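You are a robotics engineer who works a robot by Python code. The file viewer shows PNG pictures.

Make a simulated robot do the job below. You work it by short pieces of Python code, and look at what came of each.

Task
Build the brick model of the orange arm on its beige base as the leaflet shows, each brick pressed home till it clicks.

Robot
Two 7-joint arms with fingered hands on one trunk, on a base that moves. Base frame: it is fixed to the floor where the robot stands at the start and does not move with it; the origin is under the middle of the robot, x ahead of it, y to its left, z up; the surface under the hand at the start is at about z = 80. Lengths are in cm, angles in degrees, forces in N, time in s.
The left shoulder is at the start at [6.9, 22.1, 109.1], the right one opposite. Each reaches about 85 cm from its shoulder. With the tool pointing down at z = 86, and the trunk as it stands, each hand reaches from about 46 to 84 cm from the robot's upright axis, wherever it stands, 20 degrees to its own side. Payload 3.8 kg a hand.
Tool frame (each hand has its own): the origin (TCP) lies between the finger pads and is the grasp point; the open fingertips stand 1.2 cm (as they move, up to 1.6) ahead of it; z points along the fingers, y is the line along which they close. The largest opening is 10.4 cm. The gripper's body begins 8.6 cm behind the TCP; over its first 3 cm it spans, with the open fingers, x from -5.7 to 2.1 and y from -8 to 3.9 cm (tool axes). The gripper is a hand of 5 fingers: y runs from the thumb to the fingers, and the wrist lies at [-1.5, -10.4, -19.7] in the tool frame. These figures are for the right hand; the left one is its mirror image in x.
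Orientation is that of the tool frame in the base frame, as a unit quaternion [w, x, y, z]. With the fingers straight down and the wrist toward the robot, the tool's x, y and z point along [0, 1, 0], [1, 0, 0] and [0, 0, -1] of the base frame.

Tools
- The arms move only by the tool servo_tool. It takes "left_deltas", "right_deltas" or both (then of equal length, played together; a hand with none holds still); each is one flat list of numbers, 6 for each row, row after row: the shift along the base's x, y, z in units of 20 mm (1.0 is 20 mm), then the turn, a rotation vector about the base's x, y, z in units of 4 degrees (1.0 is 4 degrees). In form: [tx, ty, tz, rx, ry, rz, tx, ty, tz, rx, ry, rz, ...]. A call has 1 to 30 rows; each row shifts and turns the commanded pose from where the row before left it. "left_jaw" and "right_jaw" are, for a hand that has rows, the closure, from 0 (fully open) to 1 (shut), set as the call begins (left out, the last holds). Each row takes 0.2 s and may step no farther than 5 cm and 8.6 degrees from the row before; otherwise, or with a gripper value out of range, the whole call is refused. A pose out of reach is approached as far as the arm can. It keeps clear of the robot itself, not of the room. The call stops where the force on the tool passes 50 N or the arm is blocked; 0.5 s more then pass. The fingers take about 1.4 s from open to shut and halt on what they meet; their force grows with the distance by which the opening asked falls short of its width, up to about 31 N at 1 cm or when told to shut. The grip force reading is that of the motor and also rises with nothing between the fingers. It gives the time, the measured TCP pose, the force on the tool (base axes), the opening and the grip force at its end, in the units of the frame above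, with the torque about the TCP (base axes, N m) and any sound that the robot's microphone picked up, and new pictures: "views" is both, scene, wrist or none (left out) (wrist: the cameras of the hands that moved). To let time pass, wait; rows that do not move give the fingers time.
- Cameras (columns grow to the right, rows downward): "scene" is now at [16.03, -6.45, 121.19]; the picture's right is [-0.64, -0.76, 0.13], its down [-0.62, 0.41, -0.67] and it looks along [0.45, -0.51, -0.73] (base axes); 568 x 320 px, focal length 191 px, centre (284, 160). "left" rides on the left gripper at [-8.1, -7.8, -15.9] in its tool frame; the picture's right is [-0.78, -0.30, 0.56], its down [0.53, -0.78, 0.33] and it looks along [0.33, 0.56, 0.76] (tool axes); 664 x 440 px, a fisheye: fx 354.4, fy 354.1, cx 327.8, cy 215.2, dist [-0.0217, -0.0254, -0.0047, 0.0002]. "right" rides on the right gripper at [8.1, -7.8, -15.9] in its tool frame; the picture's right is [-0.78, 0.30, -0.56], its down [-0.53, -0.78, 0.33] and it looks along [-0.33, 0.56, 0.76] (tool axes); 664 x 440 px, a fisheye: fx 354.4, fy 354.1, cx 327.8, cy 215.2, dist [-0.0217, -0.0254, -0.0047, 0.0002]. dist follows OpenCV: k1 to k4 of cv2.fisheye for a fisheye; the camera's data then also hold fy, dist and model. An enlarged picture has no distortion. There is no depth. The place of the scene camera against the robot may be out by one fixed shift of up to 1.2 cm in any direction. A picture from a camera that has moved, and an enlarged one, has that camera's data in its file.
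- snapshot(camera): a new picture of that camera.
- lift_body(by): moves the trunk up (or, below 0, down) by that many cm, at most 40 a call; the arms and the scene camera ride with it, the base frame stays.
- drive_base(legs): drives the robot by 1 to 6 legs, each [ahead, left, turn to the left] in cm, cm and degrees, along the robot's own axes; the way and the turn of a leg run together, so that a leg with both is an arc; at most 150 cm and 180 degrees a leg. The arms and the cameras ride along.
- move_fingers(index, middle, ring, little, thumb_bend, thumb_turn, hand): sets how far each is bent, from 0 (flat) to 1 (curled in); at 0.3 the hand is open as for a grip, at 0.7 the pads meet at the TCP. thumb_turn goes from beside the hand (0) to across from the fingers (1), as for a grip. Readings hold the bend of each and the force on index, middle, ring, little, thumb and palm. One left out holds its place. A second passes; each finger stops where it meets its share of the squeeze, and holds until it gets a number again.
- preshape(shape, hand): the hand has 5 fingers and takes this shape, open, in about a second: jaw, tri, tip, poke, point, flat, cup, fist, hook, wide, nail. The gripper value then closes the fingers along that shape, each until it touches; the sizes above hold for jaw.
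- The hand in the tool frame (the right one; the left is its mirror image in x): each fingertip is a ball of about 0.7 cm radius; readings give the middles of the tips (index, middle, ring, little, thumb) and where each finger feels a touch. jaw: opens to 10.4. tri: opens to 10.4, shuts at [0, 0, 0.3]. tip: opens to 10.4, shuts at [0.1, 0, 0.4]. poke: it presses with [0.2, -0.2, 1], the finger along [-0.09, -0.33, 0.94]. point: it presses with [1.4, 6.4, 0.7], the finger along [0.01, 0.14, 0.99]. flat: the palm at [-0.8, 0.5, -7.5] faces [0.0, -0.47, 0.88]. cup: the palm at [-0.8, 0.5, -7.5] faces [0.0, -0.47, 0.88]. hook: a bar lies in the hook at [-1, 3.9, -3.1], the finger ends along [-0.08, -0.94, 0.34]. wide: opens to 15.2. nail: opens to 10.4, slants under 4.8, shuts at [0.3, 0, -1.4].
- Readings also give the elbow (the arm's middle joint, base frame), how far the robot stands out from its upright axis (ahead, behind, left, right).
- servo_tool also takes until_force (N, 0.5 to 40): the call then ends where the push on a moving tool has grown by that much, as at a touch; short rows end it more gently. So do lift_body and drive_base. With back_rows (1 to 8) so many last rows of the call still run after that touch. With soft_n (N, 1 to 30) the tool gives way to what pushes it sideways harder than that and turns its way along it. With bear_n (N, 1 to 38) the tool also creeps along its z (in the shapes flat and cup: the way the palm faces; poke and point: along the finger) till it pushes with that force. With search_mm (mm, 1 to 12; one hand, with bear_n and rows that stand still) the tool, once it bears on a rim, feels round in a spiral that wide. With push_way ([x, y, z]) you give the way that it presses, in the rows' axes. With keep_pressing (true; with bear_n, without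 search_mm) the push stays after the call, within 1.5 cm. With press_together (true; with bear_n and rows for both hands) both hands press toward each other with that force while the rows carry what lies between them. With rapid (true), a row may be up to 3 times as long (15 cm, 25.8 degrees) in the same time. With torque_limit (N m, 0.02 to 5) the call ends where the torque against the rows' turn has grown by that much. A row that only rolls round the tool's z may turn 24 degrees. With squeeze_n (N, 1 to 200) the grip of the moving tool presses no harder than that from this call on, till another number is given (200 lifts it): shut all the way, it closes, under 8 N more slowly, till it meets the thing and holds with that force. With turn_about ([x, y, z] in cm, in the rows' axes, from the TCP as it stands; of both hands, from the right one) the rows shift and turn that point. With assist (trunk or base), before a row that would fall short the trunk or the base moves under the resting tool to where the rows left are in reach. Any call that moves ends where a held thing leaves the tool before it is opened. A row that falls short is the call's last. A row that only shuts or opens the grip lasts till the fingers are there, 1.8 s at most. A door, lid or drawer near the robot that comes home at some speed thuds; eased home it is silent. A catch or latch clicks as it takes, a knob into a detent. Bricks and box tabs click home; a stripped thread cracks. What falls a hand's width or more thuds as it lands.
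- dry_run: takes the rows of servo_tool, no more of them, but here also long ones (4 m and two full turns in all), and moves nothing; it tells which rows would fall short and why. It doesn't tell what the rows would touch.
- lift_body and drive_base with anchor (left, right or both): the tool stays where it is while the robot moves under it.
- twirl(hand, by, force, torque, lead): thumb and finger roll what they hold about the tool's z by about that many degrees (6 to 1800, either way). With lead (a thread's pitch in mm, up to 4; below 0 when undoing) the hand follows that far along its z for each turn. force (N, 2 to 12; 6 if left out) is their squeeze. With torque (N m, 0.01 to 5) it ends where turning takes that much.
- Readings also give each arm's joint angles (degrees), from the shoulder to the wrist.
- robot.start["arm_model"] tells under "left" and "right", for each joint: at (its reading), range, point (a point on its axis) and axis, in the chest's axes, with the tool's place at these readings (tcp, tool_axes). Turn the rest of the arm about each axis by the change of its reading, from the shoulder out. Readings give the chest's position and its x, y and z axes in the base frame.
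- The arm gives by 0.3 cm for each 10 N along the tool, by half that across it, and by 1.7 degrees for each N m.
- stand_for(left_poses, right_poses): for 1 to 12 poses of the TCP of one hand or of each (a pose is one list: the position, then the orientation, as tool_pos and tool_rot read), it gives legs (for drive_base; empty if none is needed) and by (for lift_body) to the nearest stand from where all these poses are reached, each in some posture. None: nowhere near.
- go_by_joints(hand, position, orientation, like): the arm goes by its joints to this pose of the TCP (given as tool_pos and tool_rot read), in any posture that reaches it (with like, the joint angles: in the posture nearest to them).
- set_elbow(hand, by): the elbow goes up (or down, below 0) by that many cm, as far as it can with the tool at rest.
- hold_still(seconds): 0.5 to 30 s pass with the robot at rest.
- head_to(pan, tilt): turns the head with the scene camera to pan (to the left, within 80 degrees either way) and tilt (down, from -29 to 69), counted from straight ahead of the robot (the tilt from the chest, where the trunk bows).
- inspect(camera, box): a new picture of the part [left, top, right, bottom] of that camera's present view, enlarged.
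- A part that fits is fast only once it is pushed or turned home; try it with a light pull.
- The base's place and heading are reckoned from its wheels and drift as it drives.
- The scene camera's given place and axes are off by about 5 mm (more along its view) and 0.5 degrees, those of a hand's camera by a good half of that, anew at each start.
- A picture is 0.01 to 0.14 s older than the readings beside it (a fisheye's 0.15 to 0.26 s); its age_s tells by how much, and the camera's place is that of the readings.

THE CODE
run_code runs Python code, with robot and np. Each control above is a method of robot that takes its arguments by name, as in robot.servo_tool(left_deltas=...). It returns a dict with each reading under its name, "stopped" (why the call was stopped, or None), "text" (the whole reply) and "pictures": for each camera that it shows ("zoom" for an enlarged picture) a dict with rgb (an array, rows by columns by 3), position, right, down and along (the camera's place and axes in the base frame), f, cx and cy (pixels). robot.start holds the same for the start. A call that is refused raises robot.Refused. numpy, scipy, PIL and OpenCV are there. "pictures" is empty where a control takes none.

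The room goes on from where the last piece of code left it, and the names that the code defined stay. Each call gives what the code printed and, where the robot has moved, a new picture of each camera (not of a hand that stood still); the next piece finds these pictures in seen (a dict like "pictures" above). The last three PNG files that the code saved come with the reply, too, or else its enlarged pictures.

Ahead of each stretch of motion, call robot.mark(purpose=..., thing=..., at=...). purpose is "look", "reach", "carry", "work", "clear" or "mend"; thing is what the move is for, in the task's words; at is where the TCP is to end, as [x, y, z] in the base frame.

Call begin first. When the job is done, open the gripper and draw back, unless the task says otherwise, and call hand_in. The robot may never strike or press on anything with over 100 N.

Request:
begin()

```text
The code runs in /workdir/runs/start0.
time: 0.0
left_tool_pos: [51.37, -2.1, 110.71]
left_tool_rot: [-0.001, 0.708, 0.706, 0.0]
left_ft_force: [0.0, -0.7, -0.1]
left_torque: [0.01, -0.01, -0.01]
left_gripper_width: 10.35
left_grip_force: 0.0
left_shape: jaw
left_bend: [0.3, 0.3, 0.3, 0.3, 0.3, 0.97]
left_finger forces: [0.0, 0.0, 0.0, 0.0, 0.0, 0.0]
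left_fingertips: [[-0.61, 5.79, 0.29], [1.09, 5.99, 0.32], [2.76, 5.97, -0.01], [4.32, 5.76, -1.94], [-0.03, -5.93, 0.22]]
left_joint angles: [102.9, 11.7, -54.6, 95.4, 53.6, -115.2, 64.0]
left_elbow: [35.93, 25.86, 111.38]
right_tool_pos: [34.96, -43.42, 110.32]
right_tool_rot: [0.0, 0.707, 0.707, 0.0]
right_ft_force: [-0.4, 0.2, -0.1]
right_torque: [-0.01, 0.01, -0.03]
right_gripper_width: 10.39
right_grip_force: 0.0
right_shape: jaw
right_bend: [0.3, 0.3, 0.3, 0.3, 0.3, 0.97]
right_finger forces: [0.0, 0.0, 0.0, 0.0, 0.0, 0.1]
right_fingertips: [[0.55, 5.78, 0.23], [-1.13, 5.89, 0.45], [-2.87, 5.9, 0.01], [-4.38, 5.71, -1.9], [0.08, -5.91, 0.17]]
right_joint angles: [69.8, 131.2, -33.4, 121.4, 121.5, -66.6, 5.1]
right_elbow: [-7.34, -44.97, 120.79]
trunk travel left (down, up): [-17.5, 28.1]
robot x, y, heading: [-0.21, 0.11, -0.1]
stands out: [59.0, 32.2, 32.6, 51.9]
chest position: [3.08, -0.02, 109.88]
chest axes: [[0.9785, 0.0, -0.2061], [0.0, 1.0, 0.0001], [0.2061, -0.0001, 0.9785]]
head pan, tilt: [-40.9, 38.3]
at 0 s; pictures: scene, right, left
```

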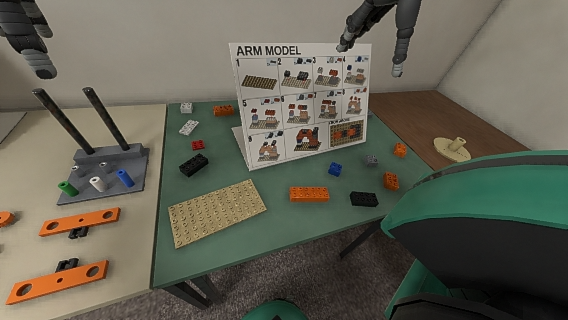

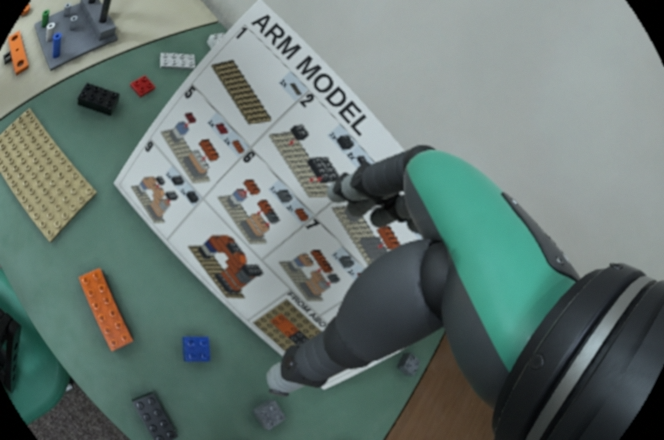

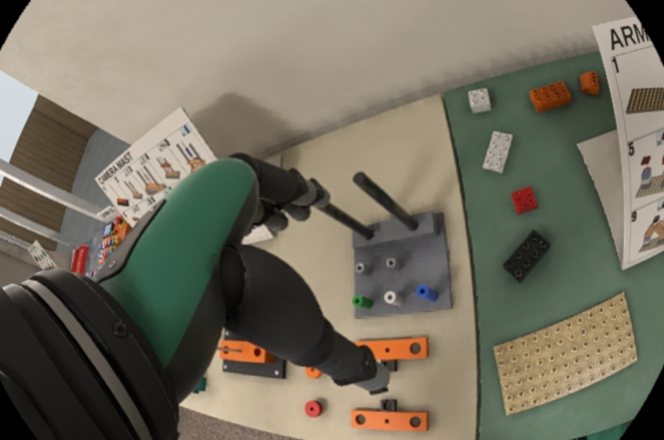

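```python
from PIL import Image
import cv2, os
print(robot.start.keys())
print({k:v for k,v in robot.start['pictures']['scene'].items() if k!='rgb'})
print({k:v for k,v in robot.start['pictures']['right'].items() if k!='rgb'})
print({k:v for k,v in robot.start['pictures']['left'].items() if k!='rgb'})
print(robot.start['arm_model'])
r=robot.inspect(camera='scene', box=[225,35,380,175])
print(r['text'])
z=r['pictures']['zoom']
print(z['rgb'].shape,{k:v for k,v in z.items() if k!='rgb'})
```

```text
dict_keys(['stopped', 'text', 'time', 'left_tool_pos', 'left_tool_rot', 'left_ft_force', 'left_torque', 'left_gripper_width', 'left_grip_force', 'left_shape', 'left_bend', 'left_finger forces', 'left_fingertips', 'left_joint angles', 'left_elbow', 'right_tool_pos', 'right_tool_rot', 'right_ft_force', 'right_torque', 'right_gripper_width', 'right_grip_force', 'right_shape', 'right_bend', 'right_finger forces', 'right_fingertips', 'right_joint angles', 'right_elbow', 'trunk travel left (down, up)', 'robot x, y, heading', 'stands out', 'chest position', 'chest axes', 'head pan, tilt', 'pictures', 'arm_model'])
{'position': array([ 16.03,  -6.45, 121.19]), 'right': array([-0.6407, -0.7559,  0.1349]), 'down': array([-0.6204,  0.4061, -0.671 ]), 'along': array([ 0.4524, -0.5135, -0.7291]), 'f': 190.8, 'cx': 284.0, 'cy': 160.0, 'age_s': 0.08}
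{'position': array([ 27.21, -35.3 , 126.2 ]), 'right': array([ 0.2973, -0.7757,  0.5566]), 'down': array([-0.7773, -0.5352, -0.3308]), 'along': array([ 0.5545, -0.3343, -0.7621]), 'f': 354.4, 'cx': 327.8, 'cy': 215.2, 'fy': 354.1, 'dist': array([-0.0217, -0.0254, -0.0047,  0.0002]), 'model': 'fisheye', 'age_s': 0.191}
{'position': array([ 43.65, -10.38, 126.7 ]), 'right': array([-0.297 , -0.7769, -0.5552]), 'down': array([-0.7781,  0.5339, -0.3309]), 'along': array([ 0.5535,  0.3338, -0.763 ]), 'f': 354.4, 'cx': 327.8, 'cy': 215.2, 'fy': 354.1, 'dist': array([-0.0217, -0.0254, -0.0047,  0.0002]), 'model': 'fisheye', 'age_s': 0.167}
{'left': {'at': [102.9, 11.72, -54.55, 95.42, 53.59, -115.17, 63.97], 'range': [[-66.0, 170.0], [-23.0, 147.0], [-147.0, 147.0], [2.0, 144.0], [-164.0, 164.0], [-115.0, 115.0], [-172.0, 172.0]], 'point': [[3.97, 15.22, 0.02], [3.97, 22.12, 0.02], [12.33, 23.9, 1.94], [31.94, 25.69, 8.19], [34.14, 17.53, 15.08], [32.83, -0.6, 27.99], [36.97, -0.6, 24.37]], 'axis': [[0.0, -1.0, 0.0001], [-0.2235, 0.0001, 0.9747], [-0.9544, -0.2031, -0.2188], [0.2969, -0.5679, -0.7677], [0.0586, 0.8132, -0.579], [-0.5908, -0.4392, -0.6768], [-0.7532, -0.0003, 0.6578]], 'slides': [False, False, False, False, False, False, False], 'tcp': [47.11, -2.1, 10.84], 'tool_axes': [[-0.0005, 1.0, 0.0], [0.9786, 0.0005, 0.2057], [0.2057, 0.0001, -0.9786]]}, 'right': {'at': [69.78, 131.19, -33.43, 121.36, 121.46, -66.63, 5.1], 'range': [[-66.0, 170.0], [-23.0, 147.0], [-147.0, 147.0], [2.0, 144.0], [-164.0, 164.0], [-115.0, 115.0], [-172.0, 172.0]], 'point': [[3.97, -15.2, 0.02], [3.97, -22.1, 0.02], [-1.44, -28.69, 2.02], [-12.08, -45.14, 8.56], [-3.15, -46.75, 14.62], [16.92, -44.92, 24.16], [21.07, -44.92, 20.55]], 'axis': [[0.0, -1.0, 0.0001], [-0.3454, -0.0001, -0.9384],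 [-0.6181, -0.7524, 0.2276], [-0.399, 0.5497, 0.7339], [0.9, 0.0818, 0.4281], [0.0587, -0.996, 0.0669], [0.7534, 0.0003, -0.6575]], 'slides': [False, False, False, False, False, False, False], 'tcp': [31.21, -43.42, 7.01], 'tool_axes': [[-0.0003, 1.0, 0.0001], [0.9785, 0.0002, 0.206], [0.206, 0.0001, -0.9785]]}}
2.29 times; it has an f, cx and cy of its own
(320, 568, 3) {'position': array([ 16.03,  -6.45, 121.19]), 'right': array([-0.6407, -0.7559,  0.1349]), 'down': array([-0.6204,  0.4061, -0.671 ]), 'along': array([ 0.4524, -0.5135, -0.7291]), 'f': 436.1, 'cx': 241.7, 'cy': 285.7, 'age_s': 0.08}
at 0 s; pictures: 002_zoom.png
```

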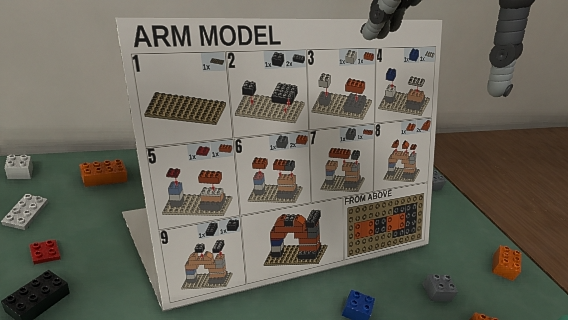

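```python
def zoom(cam, box, name=None, scale=2):
    r=robot.inspect(camera=cam, box=[int(b) for b in box])
    z=r['pictures']['zoom']
    if name:
        im=Image.fromarray(z['rgb'])
        im=im.resize((int(im.width*scale),int(im.height*scale)),Image.LANCZOS)
        im.save(name)
    return z
z1=zoom('scene',[232,52,322,102],'a1.png',2.5)
z2=zoom('scene',[292,52,382,102],'a2.png',2.5)
z3=zoom('scene',[236,88,326,138],'a3.png',2.5)
```

```text
at 0 s; pictures: a1.png, a2.png, a3.png
```

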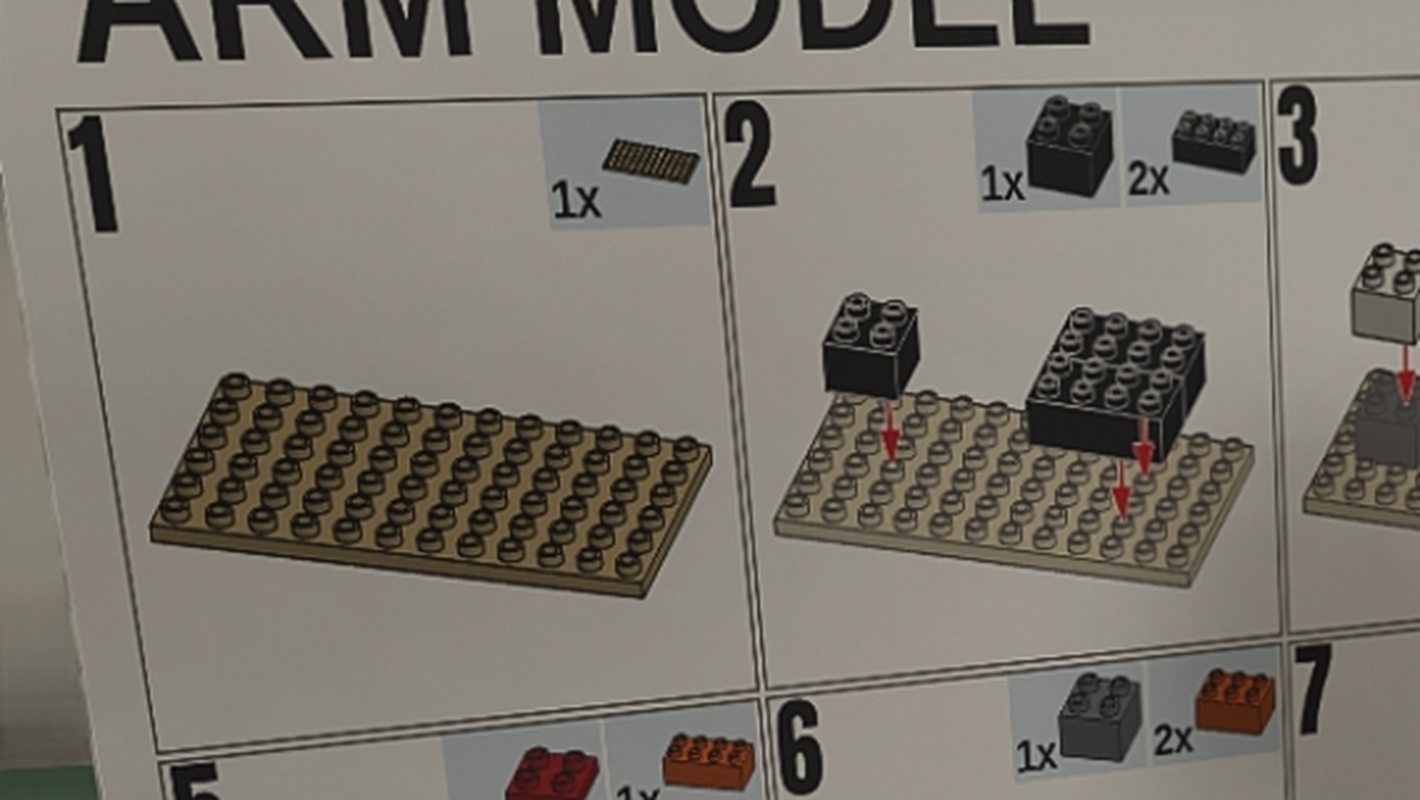

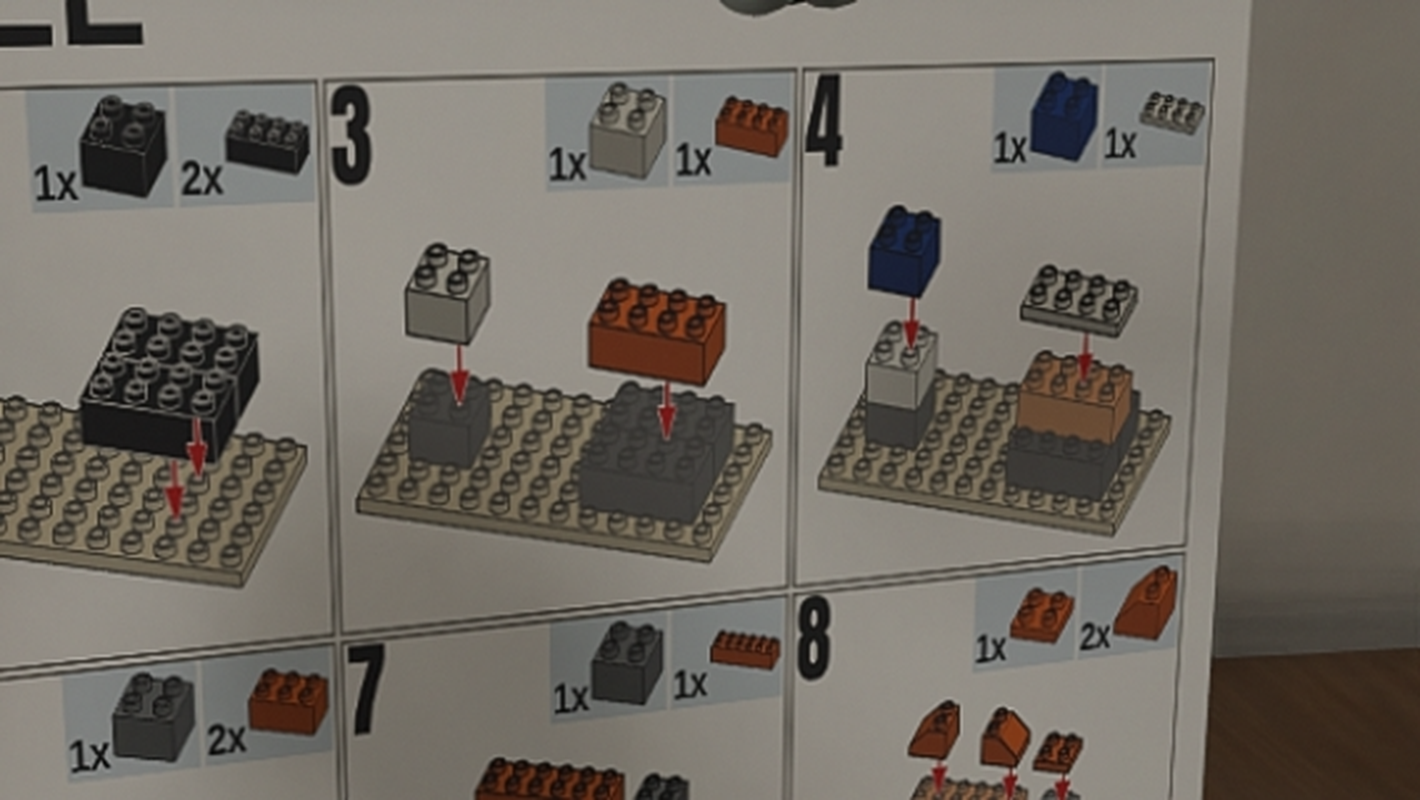

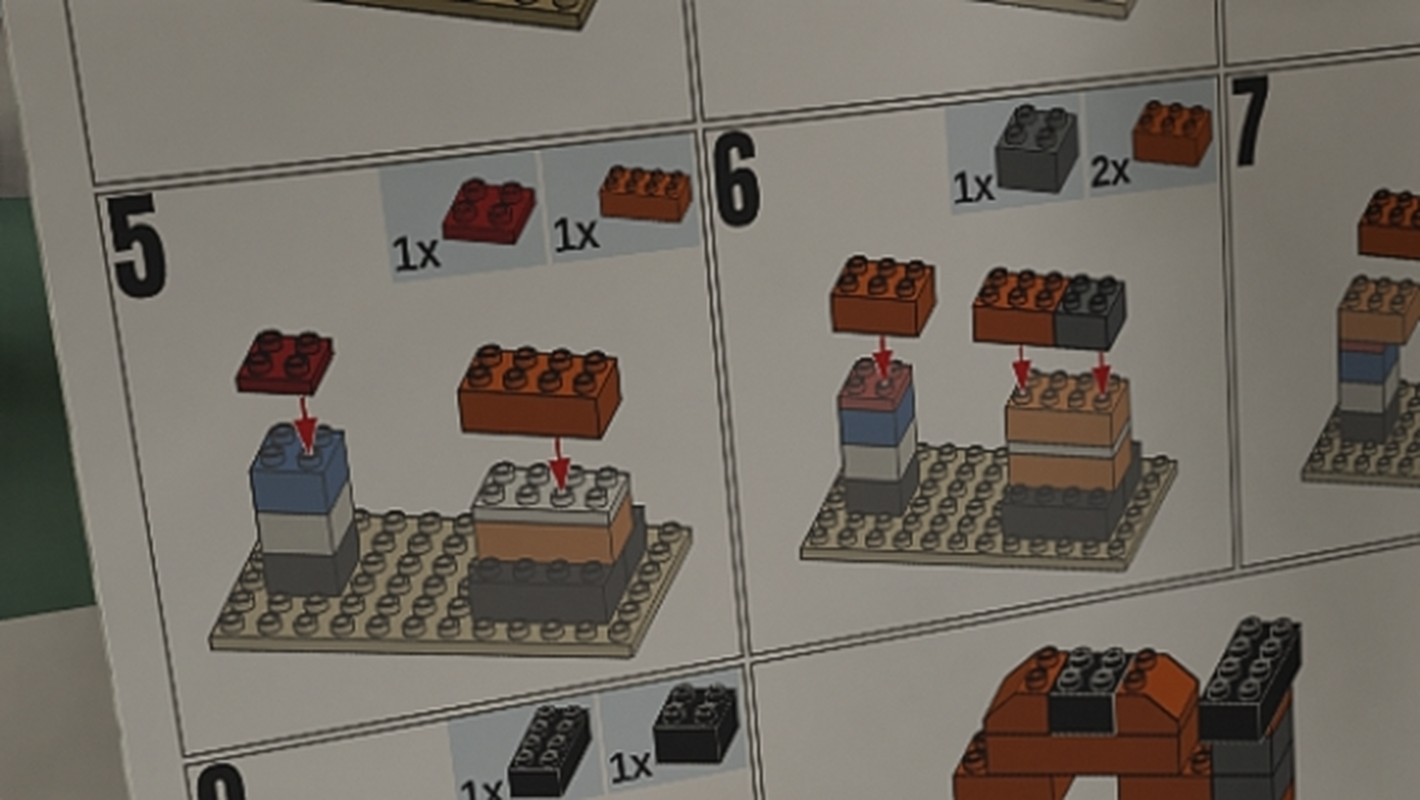

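```python
z4=zoom('scene',[300,82,380,127],'a4.png',2.5)
z5=zoom('scene',[243,122,333,172],'a5.png',2.5)
z6=zoom('scene',[290,112,375,160],'a6.png',2.5)
```

```text
at 0 s; pictures: a4.png, a5.png, a6.png
```

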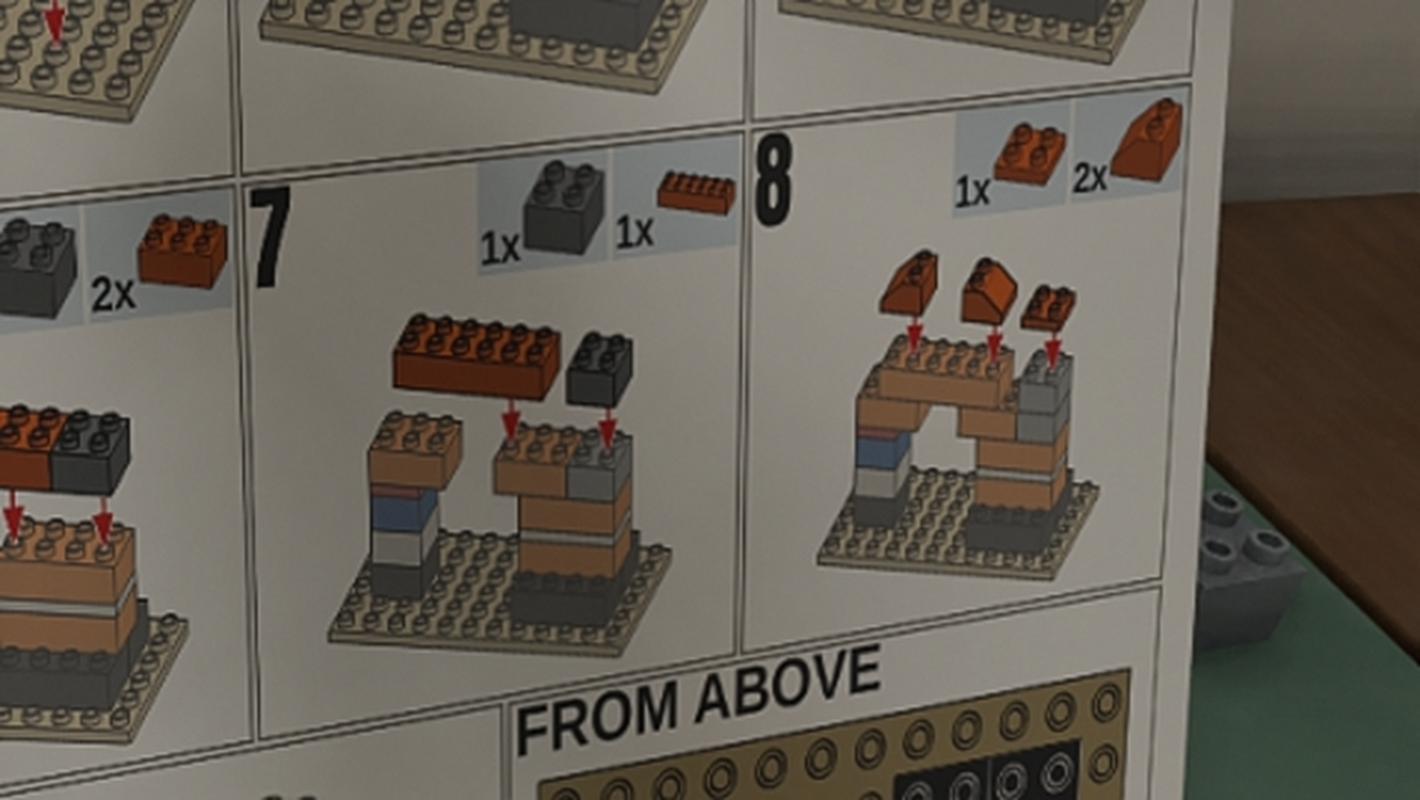

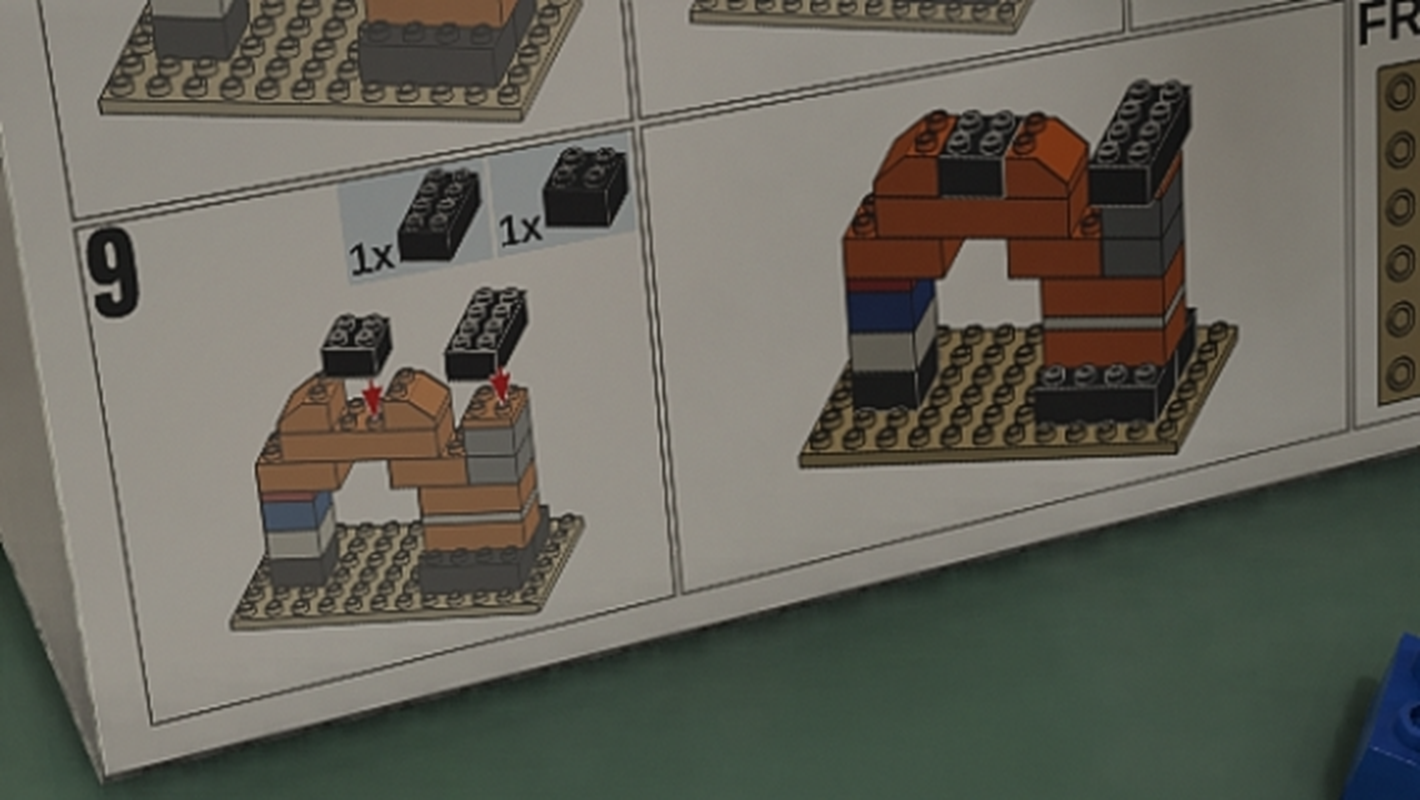

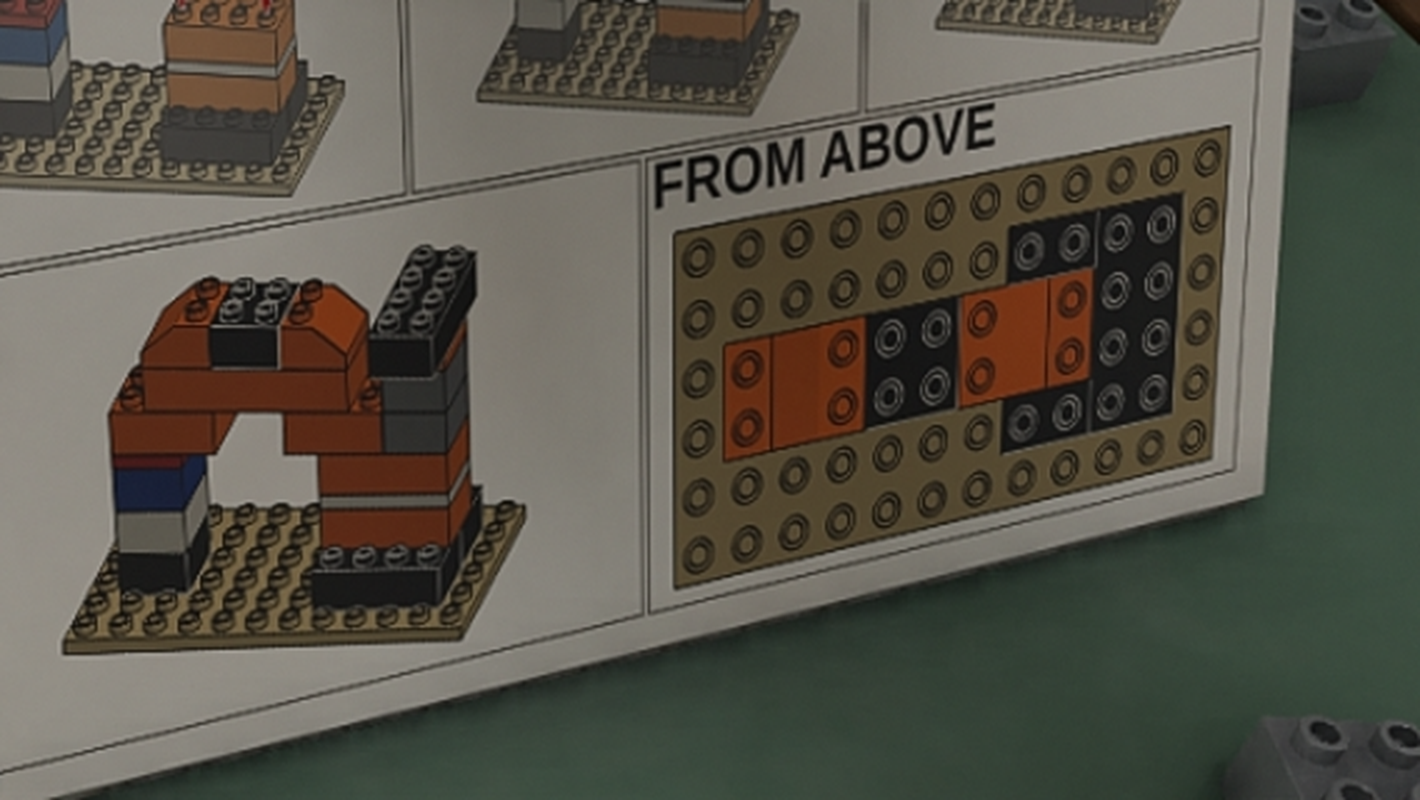

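```python
z4=zoom('scene',[150,90,290,180],'a4.png',2.5)
z5=zoom('scene',[280,110,450,220],'a5.png',2.5)
z6=zoom('scene',[150,160,310,260],'a6.png',2.5)
```

```text
at 0 s; pictures: a4.png, a5.png, a6.png
```

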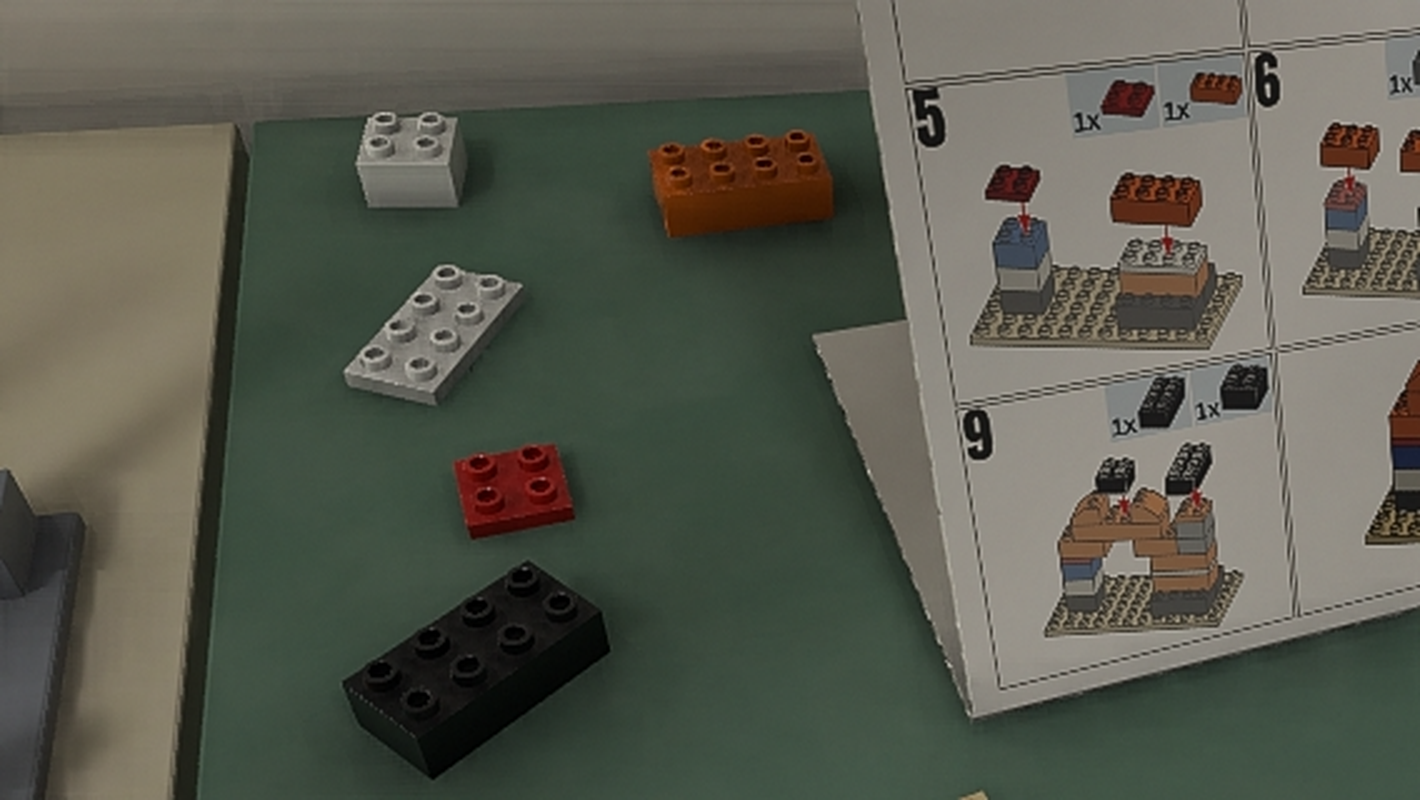

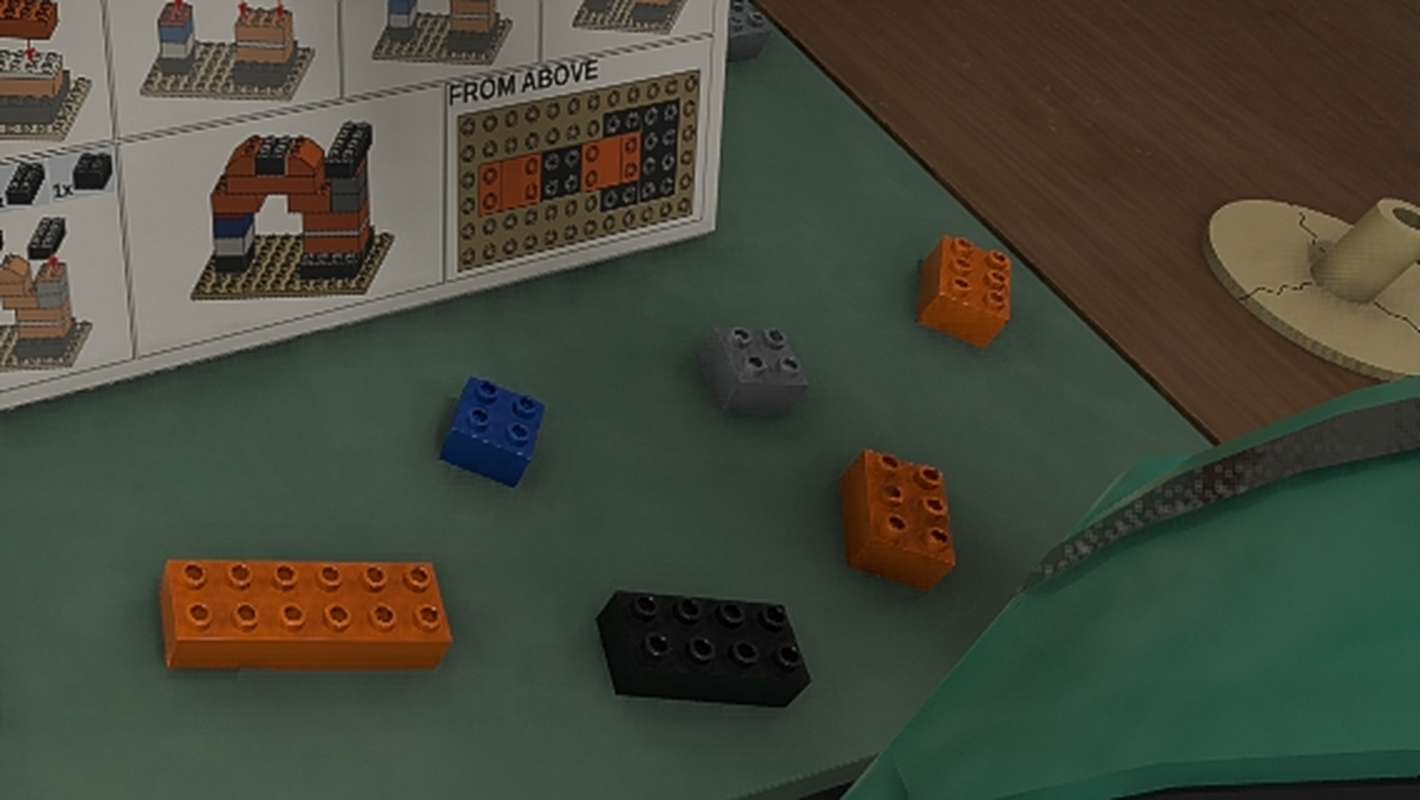

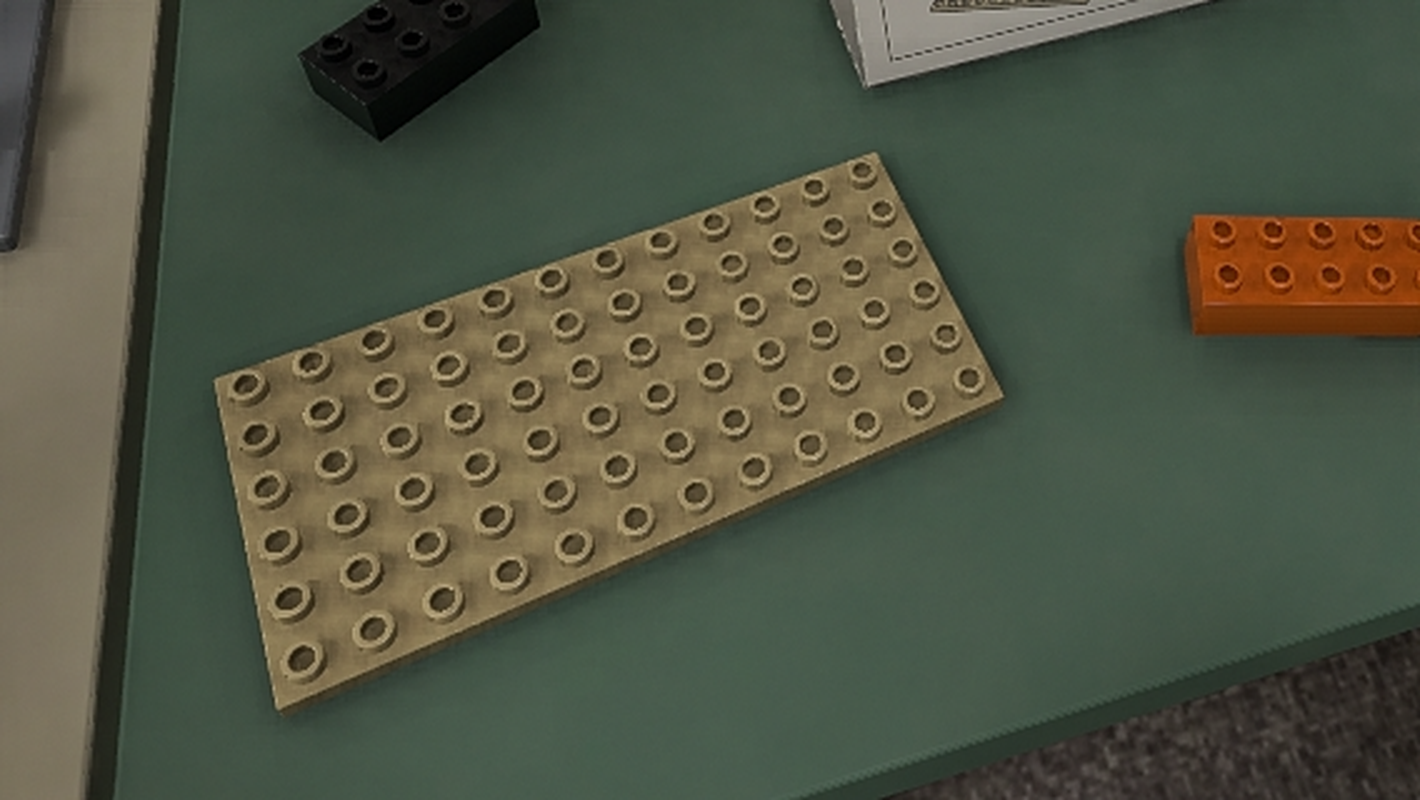

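```python
z1=zoom('left',[440,20,664,240],'a1.png',2)
z2=zoom('right',[0,0,330,220],'a2.png',2)
z3=zoom('right',[130,240,500,440],'a3.png',2)
```

```text
at 0 s; pictures: a1.png, a2.png, a3.png
```

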